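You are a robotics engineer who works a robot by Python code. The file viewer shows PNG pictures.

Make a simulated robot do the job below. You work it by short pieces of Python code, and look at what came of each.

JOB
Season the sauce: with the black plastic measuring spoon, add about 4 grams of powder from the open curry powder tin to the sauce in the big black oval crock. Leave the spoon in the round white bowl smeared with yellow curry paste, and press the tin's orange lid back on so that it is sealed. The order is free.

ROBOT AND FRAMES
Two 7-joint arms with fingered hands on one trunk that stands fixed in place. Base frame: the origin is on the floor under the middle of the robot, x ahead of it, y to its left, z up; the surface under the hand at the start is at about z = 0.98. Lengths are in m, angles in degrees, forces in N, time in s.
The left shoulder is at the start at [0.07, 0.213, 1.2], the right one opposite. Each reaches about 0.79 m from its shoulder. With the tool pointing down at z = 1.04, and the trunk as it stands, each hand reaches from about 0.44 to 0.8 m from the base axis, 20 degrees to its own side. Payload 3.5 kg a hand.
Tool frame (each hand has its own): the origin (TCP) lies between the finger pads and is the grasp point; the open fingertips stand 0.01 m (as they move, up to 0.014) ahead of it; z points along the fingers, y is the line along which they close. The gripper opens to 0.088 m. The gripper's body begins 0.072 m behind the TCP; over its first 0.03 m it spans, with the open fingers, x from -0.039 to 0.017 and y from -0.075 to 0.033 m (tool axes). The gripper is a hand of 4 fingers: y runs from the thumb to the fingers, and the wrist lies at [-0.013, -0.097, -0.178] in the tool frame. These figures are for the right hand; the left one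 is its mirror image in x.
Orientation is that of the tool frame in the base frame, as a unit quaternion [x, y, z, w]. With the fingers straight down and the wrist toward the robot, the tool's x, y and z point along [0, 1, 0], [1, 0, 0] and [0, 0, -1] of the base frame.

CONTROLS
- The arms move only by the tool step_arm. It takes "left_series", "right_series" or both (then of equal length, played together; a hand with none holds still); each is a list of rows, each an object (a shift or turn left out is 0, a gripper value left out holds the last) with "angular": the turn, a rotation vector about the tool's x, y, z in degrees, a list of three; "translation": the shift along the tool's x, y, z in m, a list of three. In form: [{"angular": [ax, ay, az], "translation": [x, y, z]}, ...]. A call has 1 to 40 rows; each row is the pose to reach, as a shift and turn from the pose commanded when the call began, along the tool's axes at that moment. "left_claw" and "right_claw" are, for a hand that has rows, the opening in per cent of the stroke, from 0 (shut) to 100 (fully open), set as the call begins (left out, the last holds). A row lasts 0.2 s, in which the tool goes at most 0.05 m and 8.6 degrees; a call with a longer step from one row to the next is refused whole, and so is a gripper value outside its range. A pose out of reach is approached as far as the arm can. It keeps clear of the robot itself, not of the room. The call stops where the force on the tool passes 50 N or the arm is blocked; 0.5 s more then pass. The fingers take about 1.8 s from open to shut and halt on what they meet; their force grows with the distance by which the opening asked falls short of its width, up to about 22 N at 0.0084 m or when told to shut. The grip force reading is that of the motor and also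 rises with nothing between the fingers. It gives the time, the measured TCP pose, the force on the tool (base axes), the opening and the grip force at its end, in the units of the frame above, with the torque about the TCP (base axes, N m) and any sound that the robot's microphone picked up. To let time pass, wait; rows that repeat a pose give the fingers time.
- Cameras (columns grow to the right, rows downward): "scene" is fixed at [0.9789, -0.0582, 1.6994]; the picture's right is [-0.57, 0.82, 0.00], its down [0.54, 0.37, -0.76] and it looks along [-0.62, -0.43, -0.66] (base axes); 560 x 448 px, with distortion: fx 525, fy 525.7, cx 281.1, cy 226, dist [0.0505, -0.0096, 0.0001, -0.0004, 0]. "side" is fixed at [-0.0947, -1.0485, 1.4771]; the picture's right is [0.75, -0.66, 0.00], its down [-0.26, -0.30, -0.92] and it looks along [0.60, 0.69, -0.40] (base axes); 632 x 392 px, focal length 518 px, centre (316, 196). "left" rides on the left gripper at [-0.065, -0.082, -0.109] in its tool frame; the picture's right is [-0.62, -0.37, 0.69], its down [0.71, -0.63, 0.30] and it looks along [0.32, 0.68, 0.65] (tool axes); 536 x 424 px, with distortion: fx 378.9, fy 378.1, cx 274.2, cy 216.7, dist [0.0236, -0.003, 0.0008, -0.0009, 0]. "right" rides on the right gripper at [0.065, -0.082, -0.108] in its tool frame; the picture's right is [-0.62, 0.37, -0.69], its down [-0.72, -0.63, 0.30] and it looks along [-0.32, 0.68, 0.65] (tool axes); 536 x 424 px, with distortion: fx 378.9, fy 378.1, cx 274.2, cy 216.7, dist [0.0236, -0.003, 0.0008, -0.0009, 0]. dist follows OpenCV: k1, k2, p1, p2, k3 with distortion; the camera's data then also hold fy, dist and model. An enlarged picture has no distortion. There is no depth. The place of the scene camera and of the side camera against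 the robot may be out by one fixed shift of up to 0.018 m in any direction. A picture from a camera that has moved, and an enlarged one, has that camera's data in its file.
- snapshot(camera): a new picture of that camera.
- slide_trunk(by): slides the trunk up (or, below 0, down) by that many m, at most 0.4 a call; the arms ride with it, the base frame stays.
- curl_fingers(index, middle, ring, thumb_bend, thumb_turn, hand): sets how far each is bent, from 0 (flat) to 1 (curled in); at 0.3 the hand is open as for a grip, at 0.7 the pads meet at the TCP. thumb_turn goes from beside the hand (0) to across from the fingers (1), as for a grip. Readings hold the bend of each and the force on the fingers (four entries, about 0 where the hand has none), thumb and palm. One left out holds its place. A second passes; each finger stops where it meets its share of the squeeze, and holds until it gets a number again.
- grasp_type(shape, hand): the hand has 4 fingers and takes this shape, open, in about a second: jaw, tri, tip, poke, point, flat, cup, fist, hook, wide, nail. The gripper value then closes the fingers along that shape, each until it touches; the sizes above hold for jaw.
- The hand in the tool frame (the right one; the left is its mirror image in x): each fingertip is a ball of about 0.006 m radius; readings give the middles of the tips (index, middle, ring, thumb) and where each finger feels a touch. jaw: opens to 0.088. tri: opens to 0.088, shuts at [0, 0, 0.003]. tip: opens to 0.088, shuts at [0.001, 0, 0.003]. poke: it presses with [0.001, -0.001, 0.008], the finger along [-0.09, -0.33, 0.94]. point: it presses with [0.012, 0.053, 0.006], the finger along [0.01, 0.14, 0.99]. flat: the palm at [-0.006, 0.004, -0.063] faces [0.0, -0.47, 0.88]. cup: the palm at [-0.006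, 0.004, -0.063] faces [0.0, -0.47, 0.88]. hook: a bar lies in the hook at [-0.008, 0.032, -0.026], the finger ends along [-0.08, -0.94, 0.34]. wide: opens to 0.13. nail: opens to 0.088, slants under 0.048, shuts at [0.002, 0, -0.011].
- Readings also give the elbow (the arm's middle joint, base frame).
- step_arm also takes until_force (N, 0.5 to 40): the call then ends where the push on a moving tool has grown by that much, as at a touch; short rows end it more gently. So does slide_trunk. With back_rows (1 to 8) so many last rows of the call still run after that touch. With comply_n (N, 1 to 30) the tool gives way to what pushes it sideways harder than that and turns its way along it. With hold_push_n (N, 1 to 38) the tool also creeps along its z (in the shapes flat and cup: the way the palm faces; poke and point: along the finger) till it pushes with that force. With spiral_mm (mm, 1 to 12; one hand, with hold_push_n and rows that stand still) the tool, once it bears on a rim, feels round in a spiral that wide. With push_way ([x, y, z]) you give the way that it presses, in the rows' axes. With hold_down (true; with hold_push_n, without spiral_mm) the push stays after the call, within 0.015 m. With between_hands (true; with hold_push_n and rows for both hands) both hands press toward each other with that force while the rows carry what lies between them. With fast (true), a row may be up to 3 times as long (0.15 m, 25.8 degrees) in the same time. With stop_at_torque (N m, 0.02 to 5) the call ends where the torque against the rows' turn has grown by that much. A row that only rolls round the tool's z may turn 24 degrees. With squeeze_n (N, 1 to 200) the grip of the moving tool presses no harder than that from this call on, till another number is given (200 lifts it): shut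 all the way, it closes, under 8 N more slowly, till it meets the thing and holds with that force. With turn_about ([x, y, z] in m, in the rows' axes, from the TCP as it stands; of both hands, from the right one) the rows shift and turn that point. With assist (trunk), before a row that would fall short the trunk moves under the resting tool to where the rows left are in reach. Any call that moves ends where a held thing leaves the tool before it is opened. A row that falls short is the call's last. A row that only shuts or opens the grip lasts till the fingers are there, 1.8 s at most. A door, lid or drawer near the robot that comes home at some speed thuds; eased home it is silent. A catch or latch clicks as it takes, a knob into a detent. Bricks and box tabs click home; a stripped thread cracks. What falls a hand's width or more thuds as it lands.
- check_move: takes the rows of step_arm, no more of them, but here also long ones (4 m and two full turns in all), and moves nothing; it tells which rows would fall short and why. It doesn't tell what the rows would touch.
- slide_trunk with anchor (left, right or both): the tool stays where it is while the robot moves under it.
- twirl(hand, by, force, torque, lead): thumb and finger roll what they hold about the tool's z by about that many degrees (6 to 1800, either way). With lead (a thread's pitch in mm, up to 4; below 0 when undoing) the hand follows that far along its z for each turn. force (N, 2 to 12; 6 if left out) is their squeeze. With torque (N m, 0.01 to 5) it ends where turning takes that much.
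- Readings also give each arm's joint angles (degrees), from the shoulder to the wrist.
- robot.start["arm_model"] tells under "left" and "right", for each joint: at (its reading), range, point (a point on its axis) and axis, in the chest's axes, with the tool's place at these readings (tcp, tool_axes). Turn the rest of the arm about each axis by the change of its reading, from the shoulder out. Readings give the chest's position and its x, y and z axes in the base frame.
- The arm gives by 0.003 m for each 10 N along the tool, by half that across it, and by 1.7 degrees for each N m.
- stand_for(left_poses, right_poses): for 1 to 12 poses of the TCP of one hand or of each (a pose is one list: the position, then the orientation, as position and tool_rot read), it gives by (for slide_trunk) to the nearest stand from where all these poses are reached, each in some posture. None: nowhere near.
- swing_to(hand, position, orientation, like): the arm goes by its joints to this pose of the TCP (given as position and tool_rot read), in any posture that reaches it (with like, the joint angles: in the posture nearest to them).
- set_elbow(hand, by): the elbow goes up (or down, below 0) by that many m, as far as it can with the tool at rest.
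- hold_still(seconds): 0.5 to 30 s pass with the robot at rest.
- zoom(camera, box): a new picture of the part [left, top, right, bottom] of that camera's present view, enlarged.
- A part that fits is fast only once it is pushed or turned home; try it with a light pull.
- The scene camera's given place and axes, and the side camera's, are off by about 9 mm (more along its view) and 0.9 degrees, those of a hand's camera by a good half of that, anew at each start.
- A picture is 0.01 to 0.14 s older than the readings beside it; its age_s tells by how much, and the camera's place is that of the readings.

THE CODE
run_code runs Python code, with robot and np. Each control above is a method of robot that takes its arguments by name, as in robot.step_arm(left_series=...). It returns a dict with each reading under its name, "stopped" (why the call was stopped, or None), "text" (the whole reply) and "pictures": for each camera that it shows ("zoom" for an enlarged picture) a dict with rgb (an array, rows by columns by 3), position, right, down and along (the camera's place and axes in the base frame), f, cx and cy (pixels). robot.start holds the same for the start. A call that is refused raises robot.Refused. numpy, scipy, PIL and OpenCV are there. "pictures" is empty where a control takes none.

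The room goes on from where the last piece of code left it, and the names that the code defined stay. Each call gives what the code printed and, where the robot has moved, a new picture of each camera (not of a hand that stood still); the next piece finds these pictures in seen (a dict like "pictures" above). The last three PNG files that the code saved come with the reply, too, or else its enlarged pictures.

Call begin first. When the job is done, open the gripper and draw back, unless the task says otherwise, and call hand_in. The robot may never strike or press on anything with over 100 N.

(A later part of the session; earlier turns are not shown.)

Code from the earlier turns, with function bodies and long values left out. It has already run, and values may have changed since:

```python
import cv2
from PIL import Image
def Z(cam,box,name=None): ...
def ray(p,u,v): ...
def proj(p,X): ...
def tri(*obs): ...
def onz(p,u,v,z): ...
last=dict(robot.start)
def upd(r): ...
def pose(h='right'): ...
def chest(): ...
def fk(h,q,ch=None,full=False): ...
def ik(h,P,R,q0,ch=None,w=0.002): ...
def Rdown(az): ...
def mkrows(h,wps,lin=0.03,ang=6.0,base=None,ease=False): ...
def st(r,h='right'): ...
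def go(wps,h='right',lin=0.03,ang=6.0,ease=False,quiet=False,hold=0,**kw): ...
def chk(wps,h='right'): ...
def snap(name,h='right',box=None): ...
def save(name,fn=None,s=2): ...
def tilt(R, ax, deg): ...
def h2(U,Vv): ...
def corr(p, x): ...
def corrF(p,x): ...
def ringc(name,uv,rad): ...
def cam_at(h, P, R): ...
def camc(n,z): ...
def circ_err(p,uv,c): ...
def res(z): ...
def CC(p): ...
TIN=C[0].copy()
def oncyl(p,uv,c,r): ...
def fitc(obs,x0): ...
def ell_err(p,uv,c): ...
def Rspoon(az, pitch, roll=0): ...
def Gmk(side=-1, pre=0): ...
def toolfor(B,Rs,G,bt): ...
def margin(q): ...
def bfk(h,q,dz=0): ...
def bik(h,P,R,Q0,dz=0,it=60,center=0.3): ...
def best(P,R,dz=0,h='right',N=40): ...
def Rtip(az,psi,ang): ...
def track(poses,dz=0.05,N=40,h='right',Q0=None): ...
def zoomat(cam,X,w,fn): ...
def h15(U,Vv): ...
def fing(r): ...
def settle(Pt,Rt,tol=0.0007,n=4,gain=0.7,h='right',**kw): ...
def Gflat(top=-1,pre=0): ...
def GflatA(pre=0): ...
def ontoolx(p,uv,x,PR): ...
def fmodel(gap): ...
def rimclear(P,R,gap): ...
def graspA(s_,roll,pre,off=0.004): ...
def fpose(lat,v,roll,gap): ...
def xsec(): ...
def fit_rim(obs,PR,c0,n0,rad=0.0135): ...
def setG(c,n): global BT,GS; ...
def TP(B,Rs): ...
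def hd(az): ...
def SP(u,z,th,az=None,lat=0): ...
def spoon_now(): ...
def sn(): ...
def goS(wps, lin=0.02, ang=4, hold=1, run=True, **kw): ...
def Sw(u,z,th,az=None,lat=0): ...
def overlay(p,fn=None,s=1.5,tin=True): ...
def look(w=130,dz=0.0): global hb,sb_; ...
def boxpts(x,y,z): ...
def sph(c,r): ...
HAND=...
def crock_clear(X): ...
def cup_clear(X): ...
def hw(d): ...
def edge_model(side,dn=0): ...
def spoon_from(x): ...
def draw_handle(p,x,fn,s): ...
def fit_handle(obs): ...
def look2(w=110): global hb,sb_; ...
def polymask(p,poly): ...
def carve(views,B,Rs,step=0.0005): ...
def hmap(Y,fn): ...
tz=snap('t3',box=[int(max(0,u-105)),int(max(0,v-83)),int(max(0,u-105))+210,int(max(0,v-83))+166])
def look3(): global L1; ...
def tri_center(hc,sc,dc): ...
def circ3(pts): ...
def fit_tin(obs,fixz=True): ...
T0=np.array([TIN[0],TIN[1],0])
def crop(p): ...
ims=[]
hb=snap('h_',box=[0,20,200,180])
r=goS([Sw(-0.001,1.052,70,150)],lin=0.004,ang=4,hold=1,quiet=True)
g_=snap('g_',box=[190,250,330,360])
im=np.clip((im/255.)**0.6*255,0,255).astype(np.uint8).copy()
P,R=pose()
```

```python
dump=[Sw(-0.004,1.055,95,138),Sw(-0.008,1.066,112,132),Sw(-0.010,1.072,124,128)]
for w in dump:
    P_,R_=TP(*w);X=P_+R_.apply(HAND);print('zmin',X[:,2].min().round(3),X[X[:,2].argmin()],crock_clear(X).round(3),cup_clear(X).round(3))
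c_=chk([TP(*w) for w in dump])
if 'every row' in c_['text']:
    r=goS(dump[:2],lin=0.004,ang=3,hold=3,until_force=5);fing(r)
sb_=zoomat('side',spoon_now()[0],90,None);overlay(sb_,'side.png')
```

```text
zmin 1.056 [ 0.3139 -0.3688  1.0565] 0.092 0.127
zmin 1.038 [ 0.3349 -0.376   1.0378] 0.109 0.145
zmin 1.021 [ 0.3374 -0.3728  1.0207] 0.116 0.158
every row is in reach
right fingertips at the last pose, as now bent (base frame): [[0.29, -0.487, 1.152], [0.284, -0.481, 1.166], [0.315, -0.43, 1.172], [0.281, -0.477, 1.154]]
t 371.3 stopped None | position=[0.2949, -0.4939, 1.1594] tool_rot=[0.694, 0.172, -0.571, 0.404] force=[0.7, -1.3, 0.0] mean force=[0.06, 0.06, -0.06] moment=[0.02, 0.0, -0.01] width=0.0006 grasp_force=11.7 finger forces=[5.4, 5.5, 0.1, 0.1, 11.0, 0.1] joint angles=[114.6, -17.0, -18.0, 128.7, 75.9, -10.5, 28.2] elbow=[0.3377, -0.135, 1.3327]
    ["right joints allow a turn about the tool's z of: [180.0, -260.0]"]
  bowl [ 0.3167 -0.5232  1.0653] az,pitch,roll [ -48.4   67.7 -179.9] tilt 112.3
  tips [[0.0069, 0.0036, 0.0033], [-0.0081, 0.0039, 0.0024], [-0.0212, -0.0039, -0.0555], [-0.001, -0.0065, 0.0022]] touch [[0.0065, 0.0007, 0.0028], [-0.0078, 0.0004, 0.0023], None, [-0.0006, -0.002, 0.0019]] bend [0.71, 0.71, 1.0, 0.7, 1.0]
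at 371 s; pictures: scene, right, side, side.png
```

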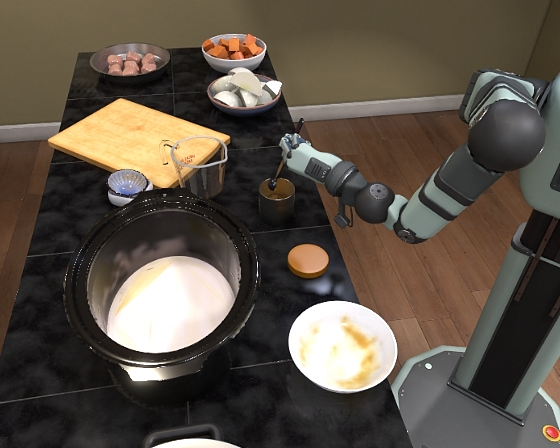

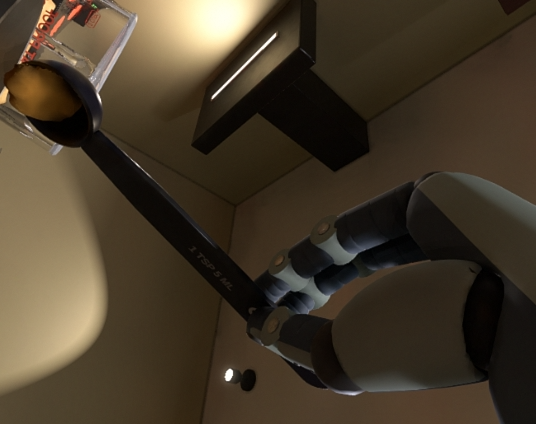

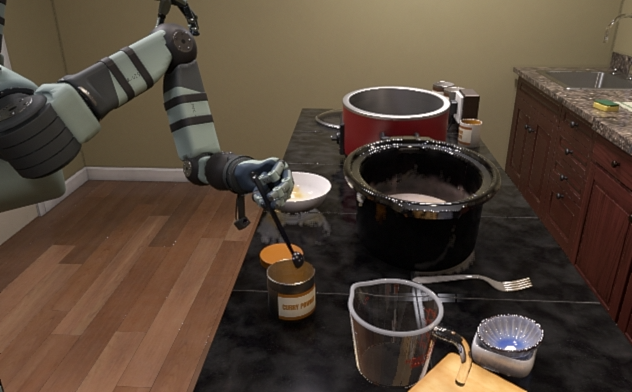

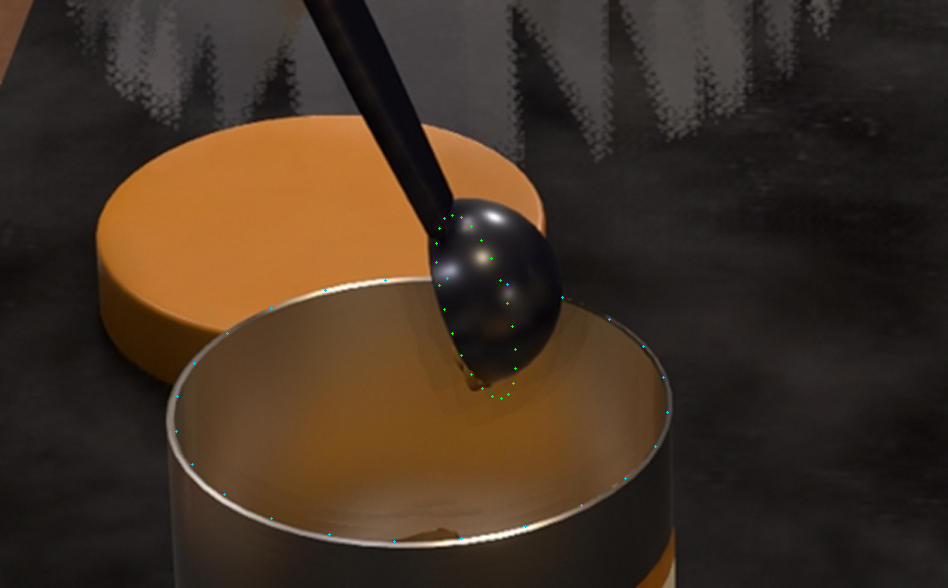

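```python
r=goS([Sw(-0.003,1.06,85,143),Sw(0.0,1.06,50,160),Sw(0.002,1.07,20,172),Sw(0.002,1.082,-3,180)],lin=0.006,ang=4,hold=2);fing(r)
look3()
```

```text
t 378.8 stopped None | position=[0.4095, -0.5152, 1.0757] tool_rot=[-0.001, 0.747, -0.663, -0.05] force=[1.1, -0.6, 0.1] mean force=[-0.44, 0.21, 0.15] moment=[0.0, -0.03, 0.01] width=0.0002 grasp_force=11.8 finger forces=[5.6, 5.2, 0.0, 0.1, 10.7, 0.0] joint angles=[130.8, -1.6, -20.6, 106.4, 31.8, -19.2, -112.9] elbow=[0.3114, -0.2146, 1.4097]
    ["right joints allow a turn about the tool's z of: [300.0, -90.0]"]
  bowl [ 0.3089 -0.5187  1.0832] az,pitch,roll [-179.8   -3.1   -0.3] tilt 3.2
  tips [[0.0071, 0.0041, 0.0024], [-0.0081, 0.0039, 0.0024], [-0.0212, -0.0039, -0.0555], [-0.001, -0.0065, 0.0022]] touch [[0.0062, 0.0018, 0.0031], [-0.0082, 0.0012, 0.0019], None, [-0.0015, -0.0025, 0.0025]] bend [0.7, 0.71, 1.0, 0.7, 1.0]
at 379 s; pictures: scene, right, side, hand.png, side.png, scene.png
```

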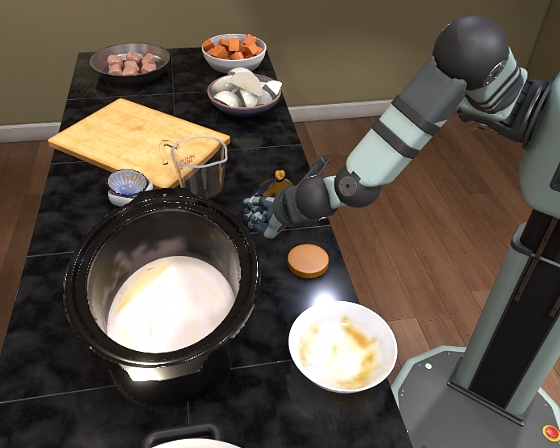

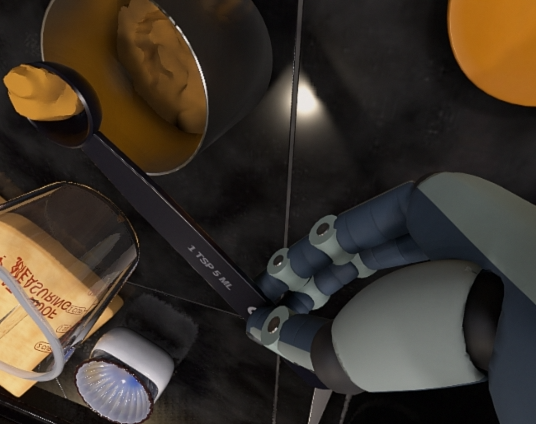

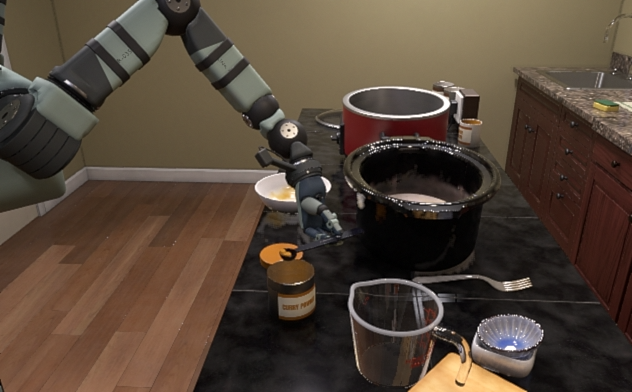

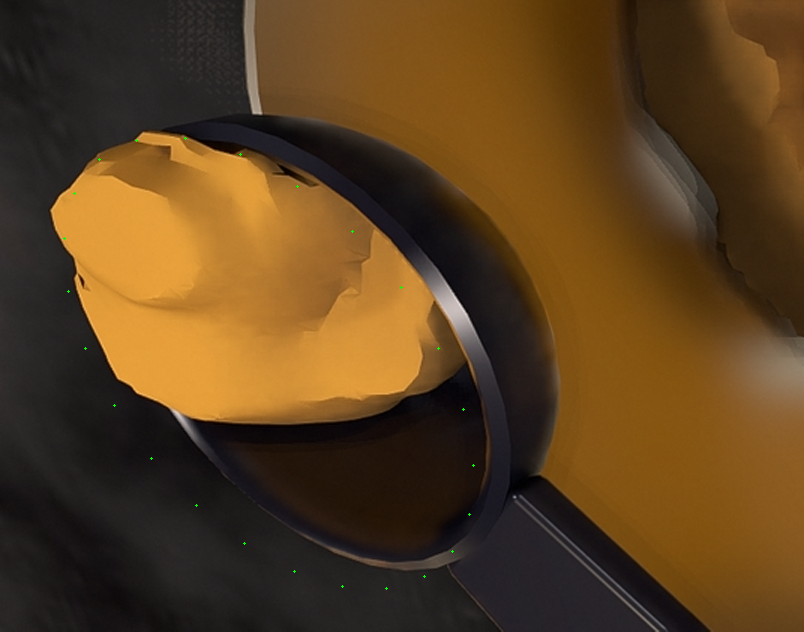

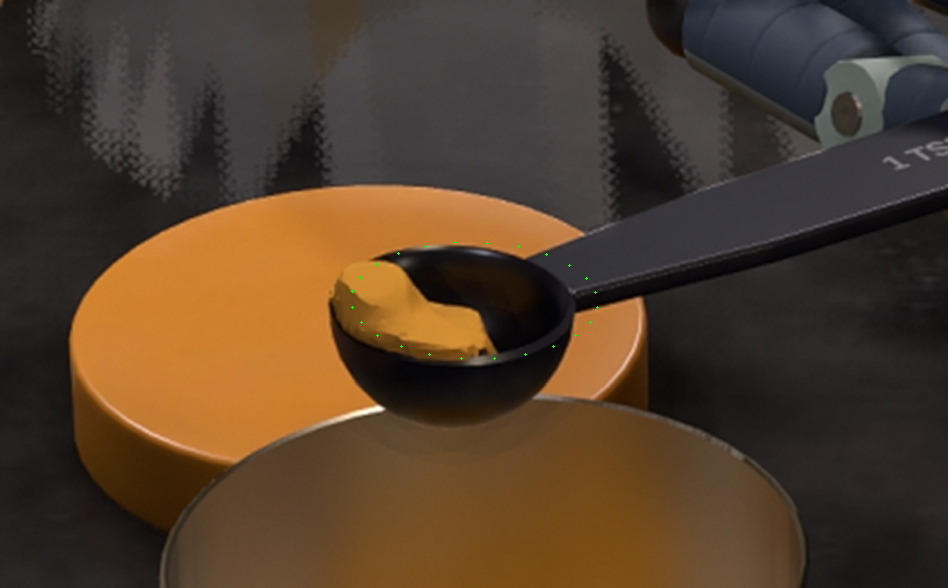

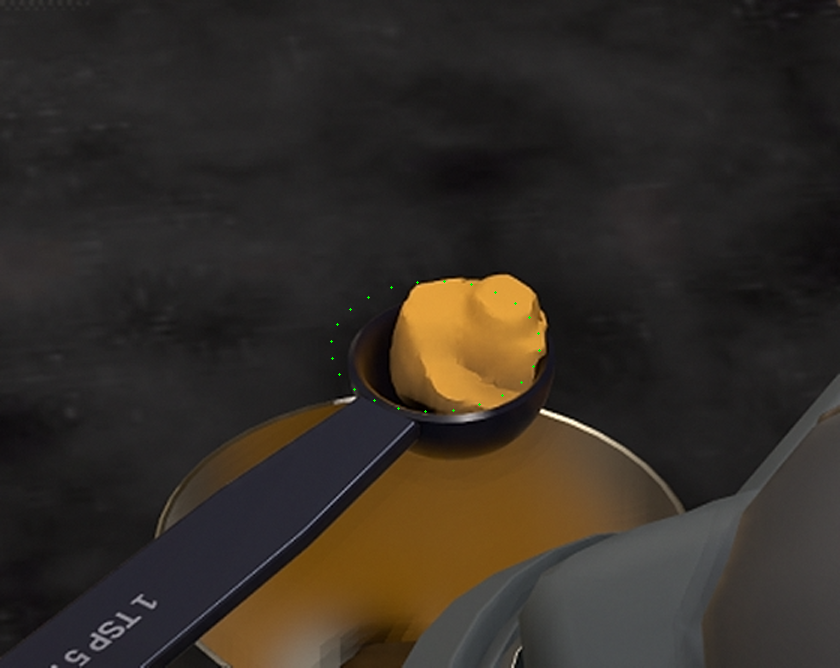

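```python
setG([0.1022,0.0005,0.0095],[0.03,-0.994,-0.09])
w=(T0+[-0.012,-0.003,1.125],Rspoon(175,3,-22))
r=goS([w],ang=4,lin=0.012,hold=2);fing(r)
def tinview(az=160):
    global tz
    snap('t2');u,v=proj(CC('t2'),[TIN[0],TIN[1],1.025])[0]
    tz=snap('t3',box=[int(max(0,u-105)),int(max(0,v-83)),int(max(0,u-105))+210,int(max(0,v-83))+166])
    im=overlay(tz,None,s=2);im=np.clip((im/255.)**0.8*255,0,255).astype(np.uint8).copy()
    for uu in(-0.02,0,0.02):
        for ll in(-0.02,0,0.02):
            a_,b_=proj(CC(tz),T0+uu*hd(az)+ll*hd(az+90)+[0,0,1.004])[0]*2
            cv2.circle(im,(int(a_),int(b_)),2,(255,255,255),-1);cv2.putText(im,f'{uu*1000:.0f},{ll*1000:.0f}',(int(a_)+4,int(b_)),0,0.4,(255,255,255),1)
    Image.fromarray(im).save('tin_z.png')
tinview()
sc_=zoomat('scene',T0+[0,0,1.03],60,'tin_s.png')
```

```text
t 381.2 stopped None | position=[0.4004, -0.5252, 1.128] tool_rot=[0.055, 0.852, -0.52, -0.033] force=[0.3, 0.1, -0.3] mean force=[-0.12, 0.05, -0.23] moment=[0.0, 0.03, -0.01] width=0.0002 grasp_force=12.2 finger forces=[5.6, 5.3, 0.0, 0.1, 10.8, 0.0] joint angles=[149.3, 9.6, -25.0, 102.5, 23.9, -34.6, -124.1] elbow=[0.238, -0.2737, 1.478]
    ["right joints allow a turn about the tool's z of: [320.0, -130.0]"]
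  bowl [ 0.298  -0.5203  1.1231] az,pitch,roll [175.2   3.1 -21.9] tilt 22.1
  tips [[0.0071, 0.0041, 0.0024], [-0.0081, 0.0039, 0.0024], [-0.0212, -0.0039, -0.0555], [-0.001, -0.0065, 0.0022]] touch [[0.006, 0.0015, 0.0026], [-0.0081, 0.0007, 0.0013], None, [-0.0013, -0.0022, 0.002]] bend [0.7, 0.71, 1.0, 0.7, 1.0]
at 381 s; pictures: scene, right, side, tin_z.png, tin_s.png
```

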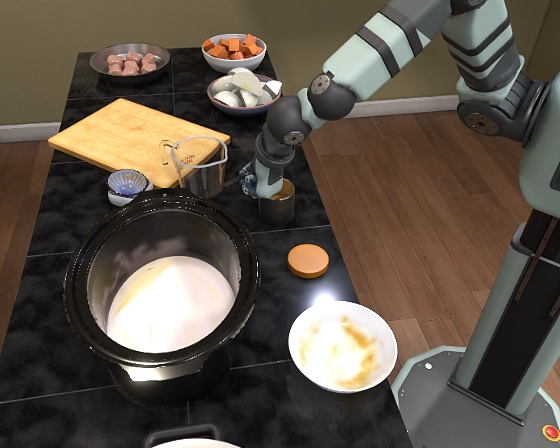

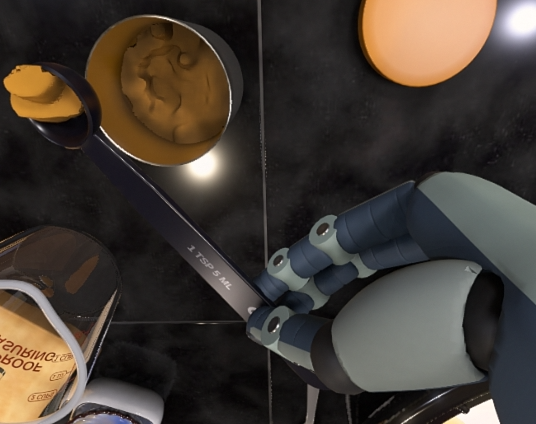

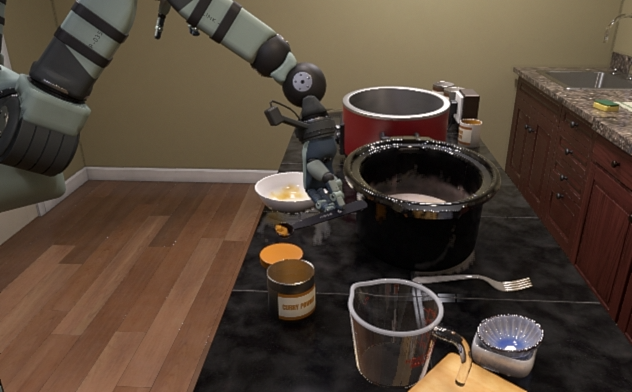

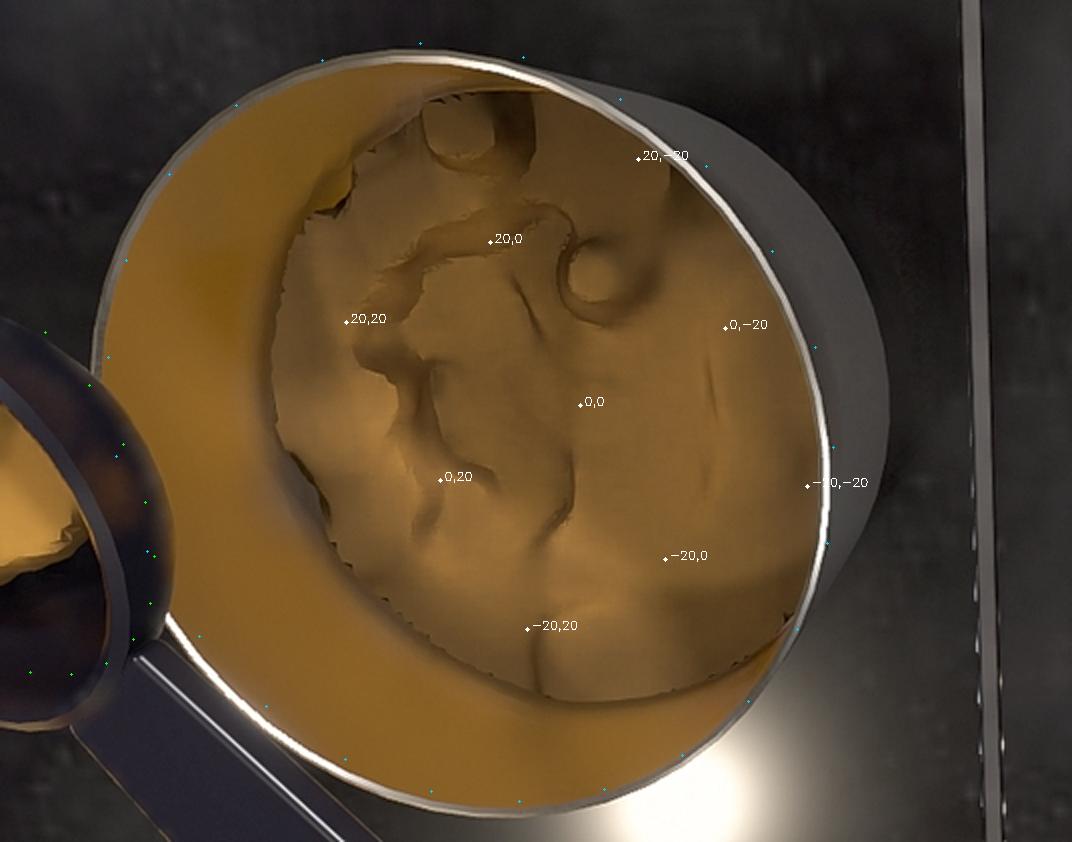

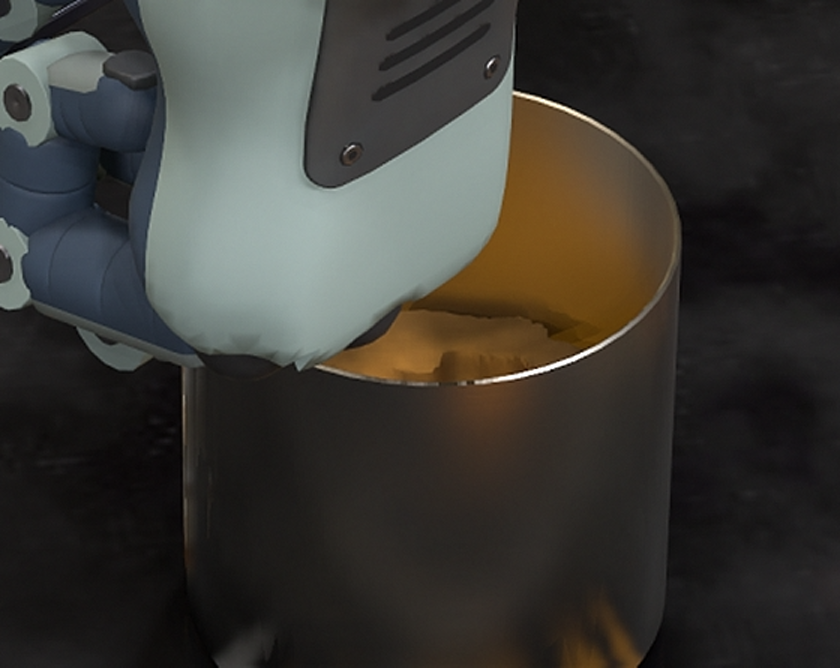

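```python
path3=[(0.003,1.04,58,158,-0.002),(0.003,1.002,61,158,-0.002),(0.015,1.001,51,161,-0.002),(0.017,1.013,42,164,-0.001),(0.016,1.03,30,168,0),(0.013,1.06,18,174,0),(0.002,1.082,-2,180,0)]
setG([0.1022,-0.001,0.0095],[0.02,-0.994,-0.09])
r=goS([(T0+[-0.003,0,1.095],Rspoon(166,30,-5)),Sw(0.002,1.07,52,158),Sw(*path3[0])],ang=4,lin=0.012,hold=1,quiet=True)
r=goS([Sw(*path3[1]),Sw(*path3[2])],lin=0.004,ang=2.5,hold=1,until_force=2.5);fing(r)
r=goS([Sw(*w) for w in path3[3:]],lin=0.005,ang=3,hold=2);fing(r)
look3()
```

```text
bowl [ 0.3066 -0.5156  1.0413] az,pitch,roll [157.9  57.8   0.1] tilt 57.8
t 389.0 stopped None | position=[0.3616, -0.5305, 1.0802] tool_rot=[-0.413, -0.619, 0.642, -0.188] force=[0.5, -0.5, 0.5] moment=[-0.01, -0.02, -0.03] width=0.0002 grasp_force=11.4 finger forces=[6.2, 5.0, 0.1, 0.0, 11.1, 0.1] joint angles=[133.4, 2.3, -17.7, 125.9, 45.3, 18.7, -50.9] elbow=[0.3026, -0.2359, 1.4243]
    ["right joints allow a turn about the tool's z of: [250.0, -200.0]"]
  bowl [ 0.2979 -0.5118  1.0019] az,pitch,roll [161.   50.8   0.1] tilt 50.8
  tips [[0.0064, 0.0037, 0.003], [-0.0081, 0.0039, 0.0024], [-0.0212, -0.0039, -0.0555], [-0.001, -0.0065, 0.0022]] touch [[0.0055, 0.001, 0.0038], [-0.0078, 0.0009, 0.002], None, [-0.0009, -0.0019, 0.0023]] bend [0.7, 0.71, 1.0, 0.7, 1.0]
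t 394.3 stopped None | position=[0.4094, -0.5152, 1.0755] tool_rot=[0.008, 0.737, -0.675, -0.041] force=[-1.0, -0.4, -0.3] mean force=[-0.29, 0.49, -0.39] moment=[0.0, 0.0, 0.0] width=0.0002 grasp_force=11.7 finger forces=[6.2, 4.9, 0.0, 0.0, 11.1, 0.1] joint angles=[130.3, -1.8, -19.8, 107.0, 33.5, -17.1, -111.2] elbow=[0.3133, -0.2125, 1.4078]
    ["right joints allow a turn about the tool's z of: [300.0, -100.0]"]
  bowl [ 0.3069 -0.5179  1.0807] az,pitch,roll [179.7  -1.8   0.1] tilt 1.8
  tips [[0.0064, 0.0037, 0.003], [-0.0081, 0.0039, 0.0024], [-0.0212, -0.0039, -0.0555], [-0.001, -0.0065, 0.0022]] touch [[0.0062, 0.0004, 0.0028], [-0.0082, 0.001, 0.0014], None, [-0.0007, -0.0022, 0.002]] bend [0.7, 0.71, 1.0, 0.7, 1.0]
at 394 s; pictures: scene, right, side, hand.png, side.png, scene.png
```

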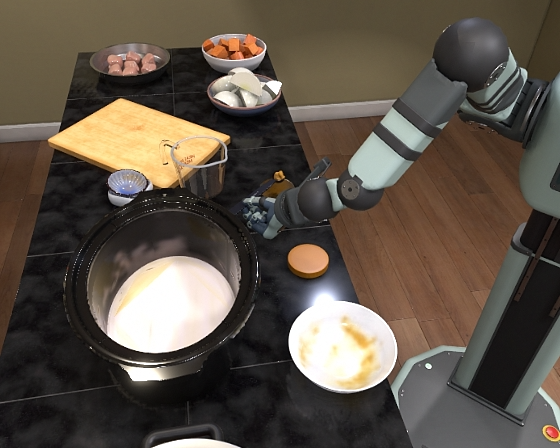

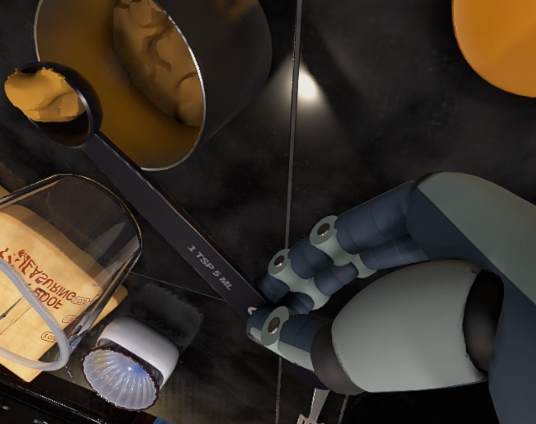

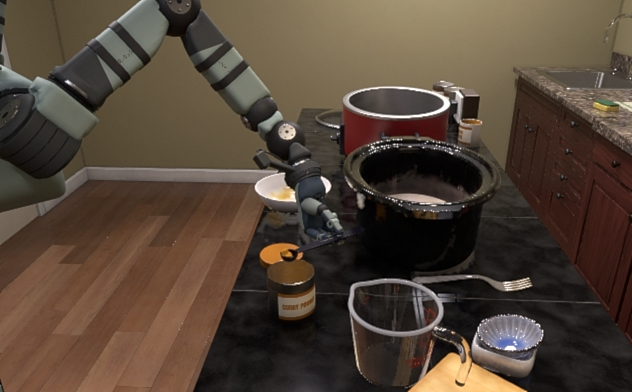

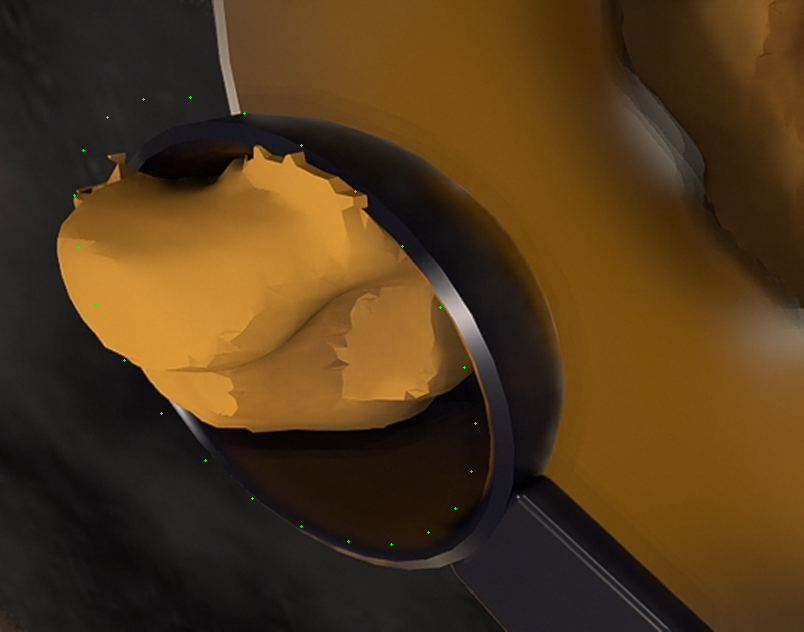

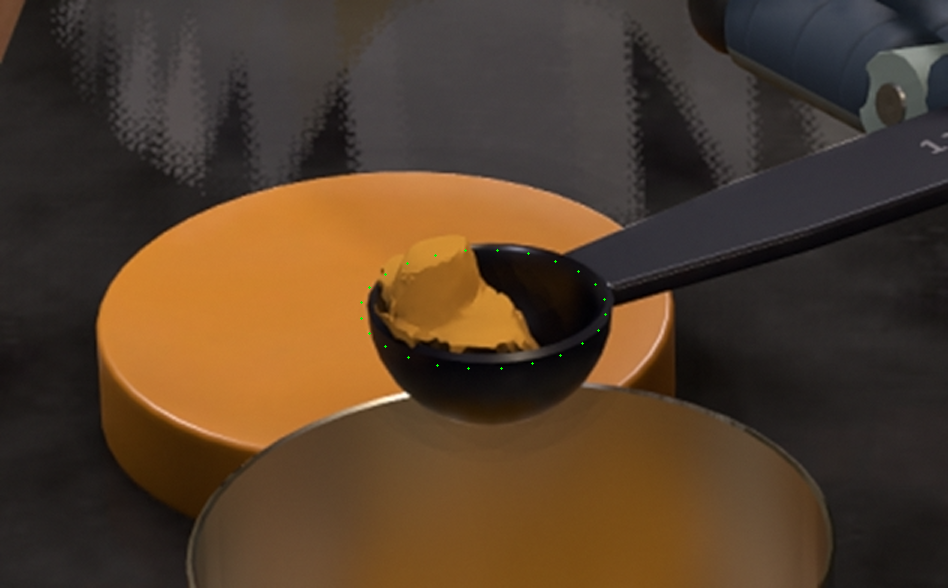

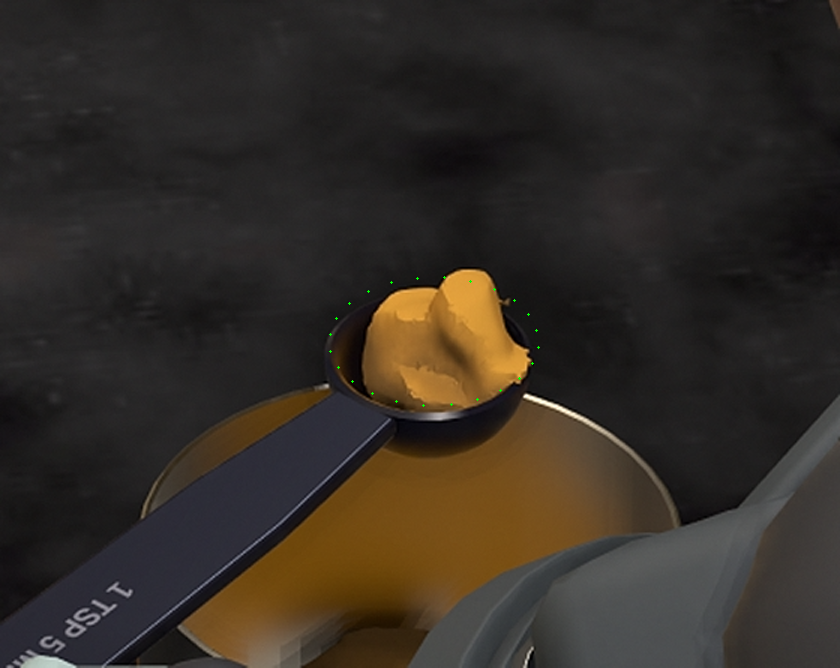

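```python
path3=[(-0.001,1.04,62,158,-0.005),(-0.002,0.9995,66,158,-0.006),(0.008,0.9985,59,160,-0.006),(0.018,0.9985,51,161,-0.005),(0.018,1.012,42.5,164,-0.003),(0.016,1.03,30,168,-0.001),(0.013,1.06,18,174,0),(0.002,1.082,-2,180,0)]
r=goS([Sw(0.002,1.07,40,164),Sw(*path3[0])],ang=4,lin=0.012,hold=1,quiet=True)
r=goS([Sw(*w) for w in path3[1:4]],lin=0.004,ang=2.5,hold=1,until_force=2.5);fing(r)
r=goS([Sw(*w) for w in path3[4:]],lin=0.005,ang=3,hold=2);fing(r)
look3()
```

```text
bowl [ 0.3136 -0.5144  1.0402] az,pitch,roll [158.7  62.1   0.3] tilt 62.1
t 402.6 stopped None | position=[0.3577, -0.528, 1.0785] tool_rot=[-0.415, -0.619, 0.64, -0.188] force=[0.0, -0.4, -0.6] moment=[0.0, 0.01, 0.01] width=0.0002 grasp_force=12.2 finger forces=[6.4, 4.3, 0.1, 0.0, 10.6, 0.0] joint angles=[133.1, 1.8, -17.4, 126.9, 45.5, 19.0, -49.5] elbow=[0.3029, -0.2327, 1.416]
    ["right joints allow a turn about the tool's z of: [240.0, -200.0]"]
  bowl [ 0.2943 -0.5089  1.    ] az,pitch,roll [160.5  51.   -0.3] tilt 51.0
  tips [[0.0058, 0.004, 0.0031], [-0.0074, 0.0046, 0.0029], [-0.0212, -0.0039, -0.0555], [-0.001, -0.0065, 0.0022]] touch [[0.0064, 0.0012, 0.0023], [-0.0082, 0.0006, 0.0028], None, [-0.0015, -0.0014, 0.0021]] bend [0.7, 0.7, 1.0, 0.7, 1.0]
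t 407.9 stopped None | position=[0.41, -0.5145, 1.0757] tool_rot=[0.004, 0.738, -0.673, -0.04] force=[0.6, 0.2, 0.1] mean force=[-0.65, 0.02, -0.16] moment=[0.0, -0.01, -0.03] width=0.0002 grasp_force=12.0 finger forces=[6.2, 4.7, 0.1, 0.1, 10.7, 0.0] joint angles=[130.5, -1.3, -19.3, 106.9, 34.0, -17.0, -111.7] elbow=[0.3122, -0.2143, 1.4088]
    ["right joints allow a turn about the tool's z of: [300.0, -90.0]"]
  bowl [ 0.3076 -0.5179  1.0813] az,pitch,roll [-179.8   -2.    -0.1] tilt 2.0
  tips [[0.0058, 0.004, 0.0031], [-0.0082, 0.0037, 0.0025], [-0.0212, -0.0039, -0.0555], [0.0005, -0.0052, 0.0019]] touch [[0.0056, 0.0001, 0.003], [-0.0084, 0.0007, 0.0019], None, [0.0001, -0.0018, 0.0018]] bend [0.7, 0.71, 1.0, 0.7, 1.0]
at 408 s; pictures: scene, side, hand.png, side.png, scene.png
```

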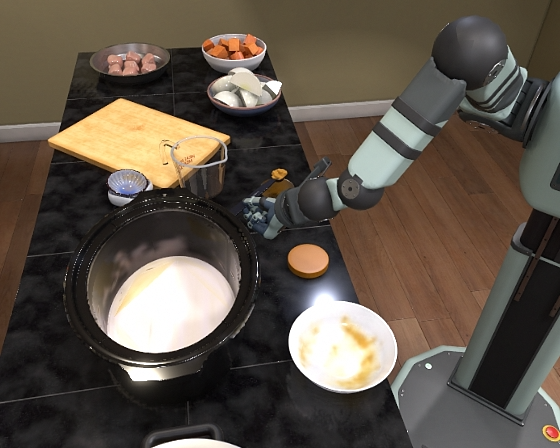

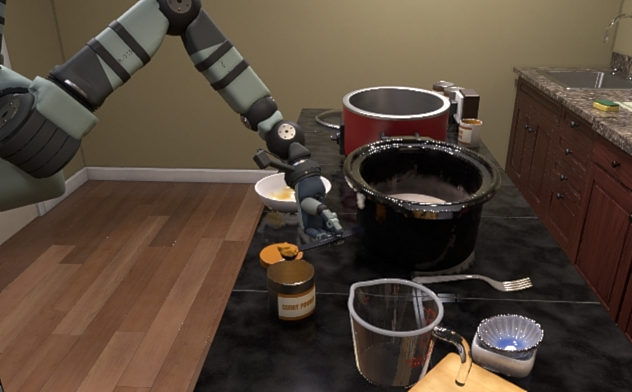

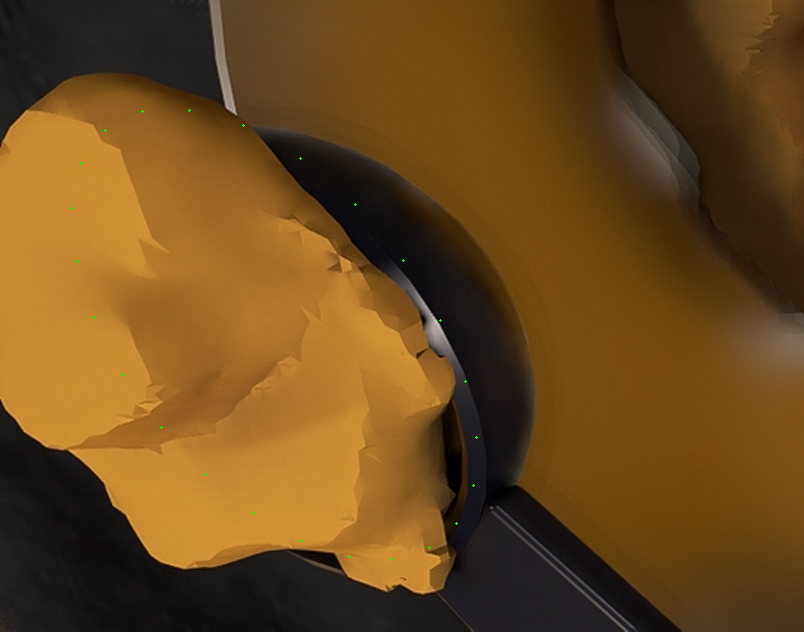

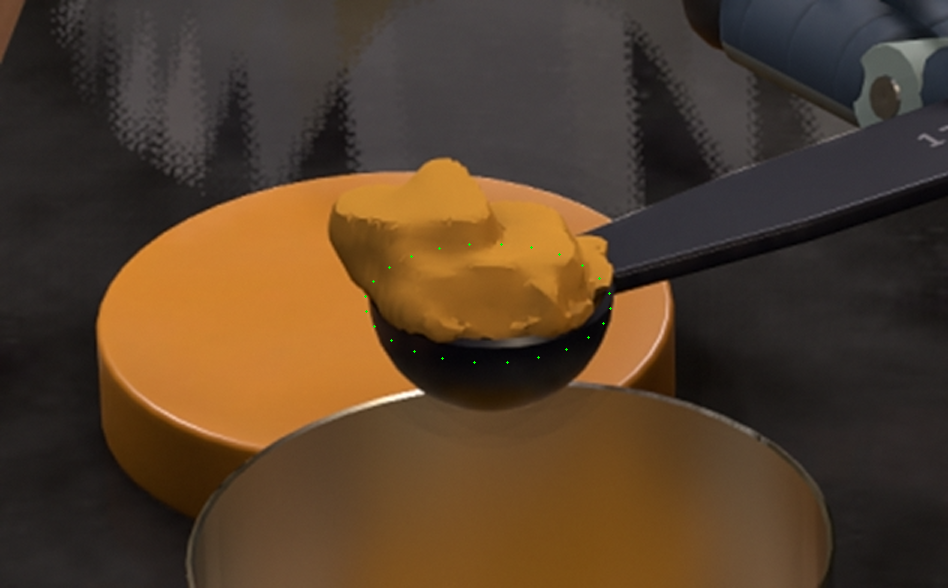

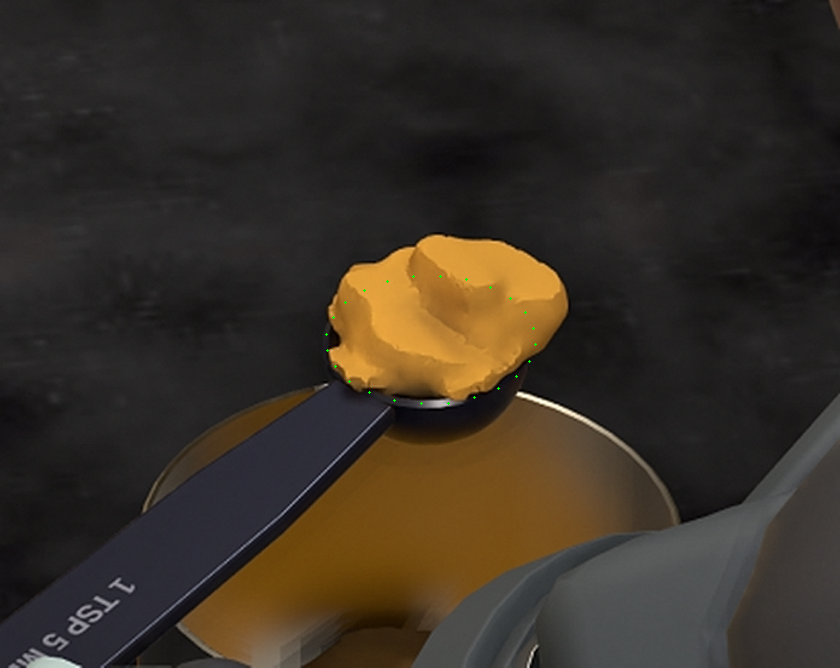

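```python
ims=[]
r=goS([Sw(0.0,1.07,20,170),Sw(-0.003,1.056,50,155)],lin=0.006,ang=4,hold=0,quiet=True)
for th in(68,78):
    r=goS([Sw(-0.006,1.054,th,143)],lin=0.004,ang=2.5,hold=2,quiet=True)
    ims.append(crop(zoomat('side',spoon_now()[0],90,None)))
Image.fromarray(np.hstack(ims)).save('seq.png');fing(r)
```

```text
bowl [ 0.3127 -0.52    1.0562] az,pitch,roll [155.   50.1  -0.1] tilt 50.1
  bowl [ 0.3153 -0.52    1.0531] az,pitch,roll [143.5  67.7   0.5] tilt 67.7
  bowl [ 0.3151 -0.523   1.0546] az,pitch,roll [143.7  78.1   0.7] tilt 78.1
  tips [[0.0067, 0.0043, 0.0032], [-0.0082, 0.0037, 0.0025], [-0.0212, -0.0039, -0.0555], [-0.0007, -0.0063, 0.0022]] touch [[0.0072, 0.0011, 0.0033], [-0.0078, 0.001, 0.002], None, [0.0011, -0.0017, 0.0024]] bend [0.71, 0.71, 1.0, 0.7, 1.0]
at 416 s; pictures: scene, right, side, seq.png
```

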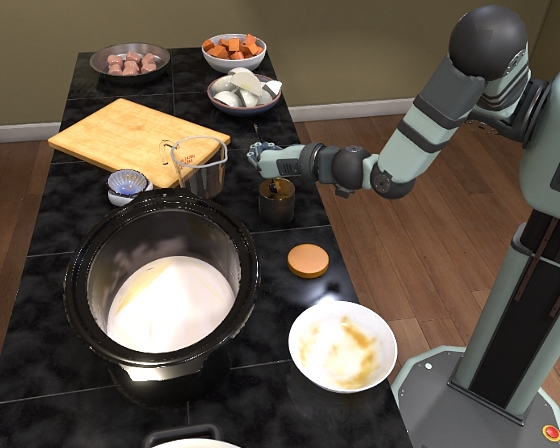

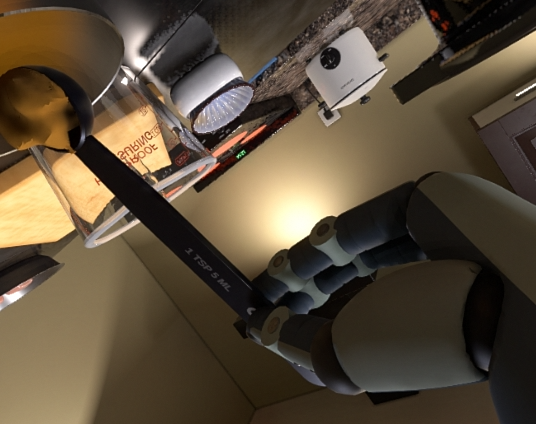

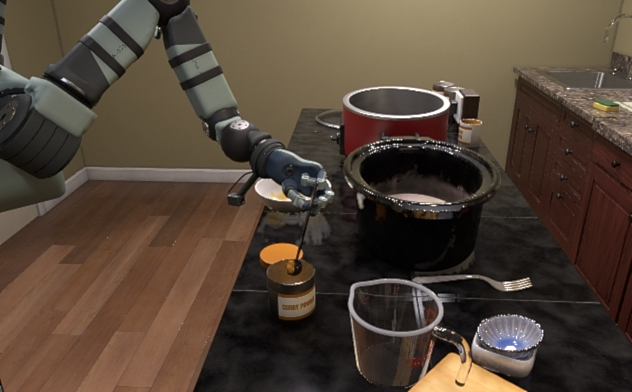

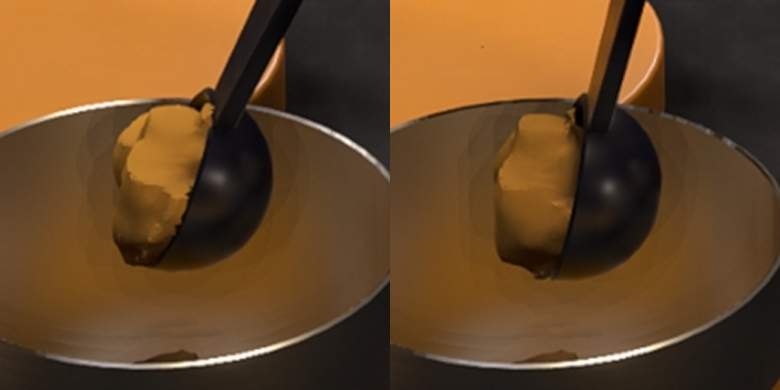

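```python
ims=[]
def tipstep(th,az=143,u=-0.006,z=1.056):
    r=goS([Sw(u,z,th,az)],lin=0.004,ang=2.5,hold=2,quiet=True)
    ims.append(crop(zoomat('side',spoon_now()[0],90,None)))
    Image.fromarray(np.hstack(ims[-3:])).save('seq.png')
    hb=snap('h_',box=[0,20,200,180]);Image.fromarray(np.clip((hb['rgb']/255.)**0.7*255,0,255).astype(np.uint8)).save('hand.png')
tipstep(86);tipstep(92)
```

```text
bowl [ 0.3134 -0.5225  1.0564] az,pitch,roll [142.9  85.7   0. ] tilt 85.7
  bowl [ 0.3162 -0.5231  1.0554] az,pitch,roll [ -35.6   87.8 -178.7] tilt 92.2
at 419 s; pictures: scene, right, side, seq.png, hand.png
```

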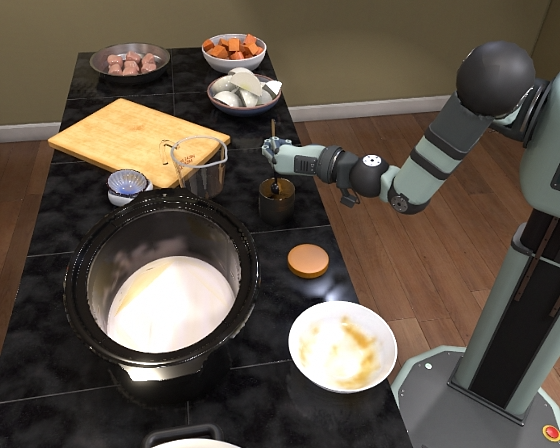

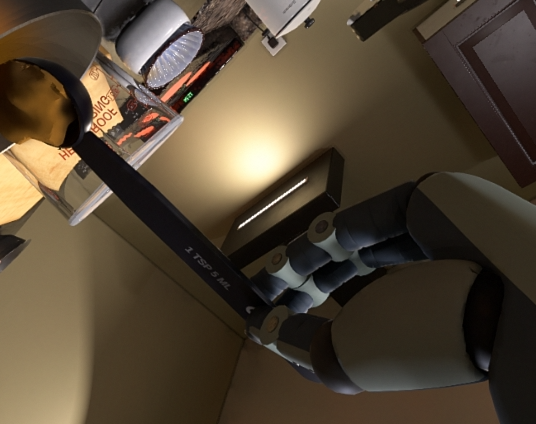

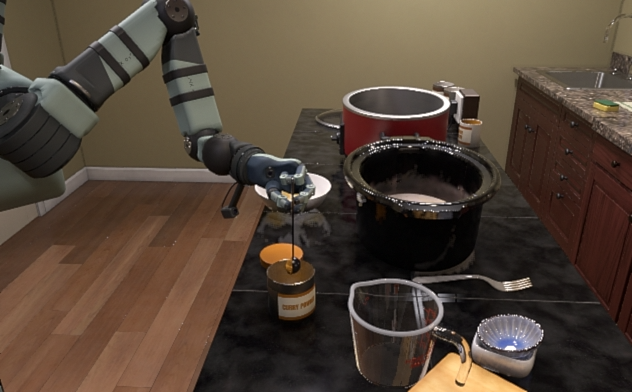

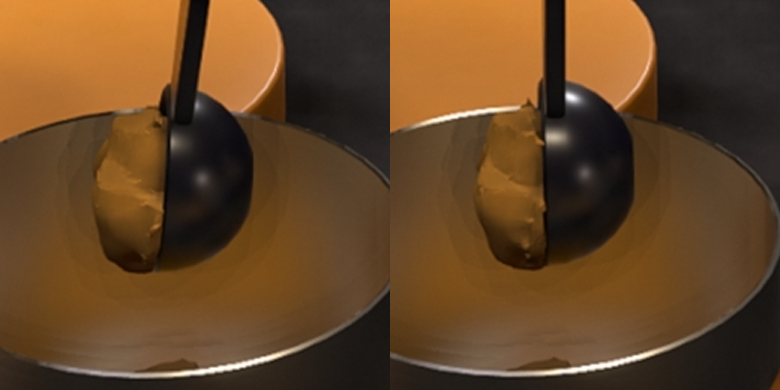

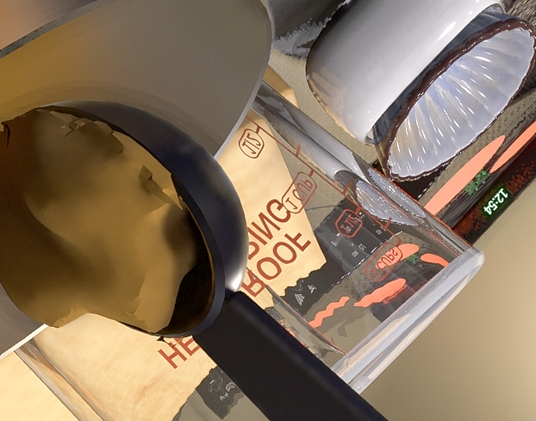

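```python
print(last['text'][:1500])
sn()
```

```text
time: 418.8
left_position: [0.4948, 0.1366, 1.3252]
left_tool_rot: [0.707, 0.707, 0.0, -0.001]
left_force: [0.9, 0.3, -0.3]
left_mean force: [-0.33, 0.05, -0.69]
left_moment: [0.02, -0.01, -0.04]
left_width: 0.0875
left_grasp_force: 0.0
left_shape: jaw
left_bend: [0.3, 0.3, 0.3, 0.3, 0.97]
left_finger forces: [0.0, 0.0, 0.1, 0.0, 0.0, 0.0]
left_fingertips: [[-0.0048, 0.0491, 0.0021], [0.009, 0.05, 0.0032], [0.0232, 0.0499, 0.0], [-0.0001, -0.0503, 0.0017]]
left_joint angles: [166.6, 17.6, 43.5, 95.9, 54.1, -34.0, -16.4]
left_elbow: [0.1568, 0.2849, 1.5136]
right_position: [0.3165, -0.5195, 1.158]
right_tool_rot: [0.641, 0.347, -0.594, 0.342]
right_force: [-0.1, 0.3, -0.6]
right_mean force: [-0.55, -0.18, -0.02]
right_moment: [0.03, -0.01, -0.04]
right_width: 0.0003
right_grasp_force: 12.0
right_shape: tri
right_bend: [0.71, 0.7, 1.0, 0.7, 1.0]
right_finger forces: [5.9, 4.7, 0.0, 0.0, 10.5, 0.0]
right_fingertips: [[0.008, 0.0036, 0.003], [-0.0074, 0.0052, 0.0028], [-0.0212, -0.0039, -0.0555], [0.0, -0.0062, 0.0019]]
right_touch: [[0.0069, -0.0001, 0.0028], [-0.0086, 0.0012, 0.003], -, [-0.0001, -0.0017, 0.0019]]
right_joint angles: [126.6, -9.2, -16.2, 133.0, 70.4, 9.6, 7.6]
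right_elbow: [0.3213, -0.1759, 1.3936]
right joints allow a turn about the tool's z of: [180.0, -230.0]
trunk travel left (down, up): [-0.803, 0.037]
chest position: [0.0036, -0.001, 1.2404]
chest axes: [[1.0, 0.0, -0.0028], [0.0, 1.0, 0.0002], [0.0028, -0.0002, 1.0]]
  bowl [ 0.3162 -0.5231  1.0554] az,pitch,roll [ -35.6   87.8 -178.7] tilt 92.2
at 419 s; pictures: none, as the robot has not moved
```

```python
look3()
```

```text
at 419 s; pictures: hand.png, side.png, scene.png
```

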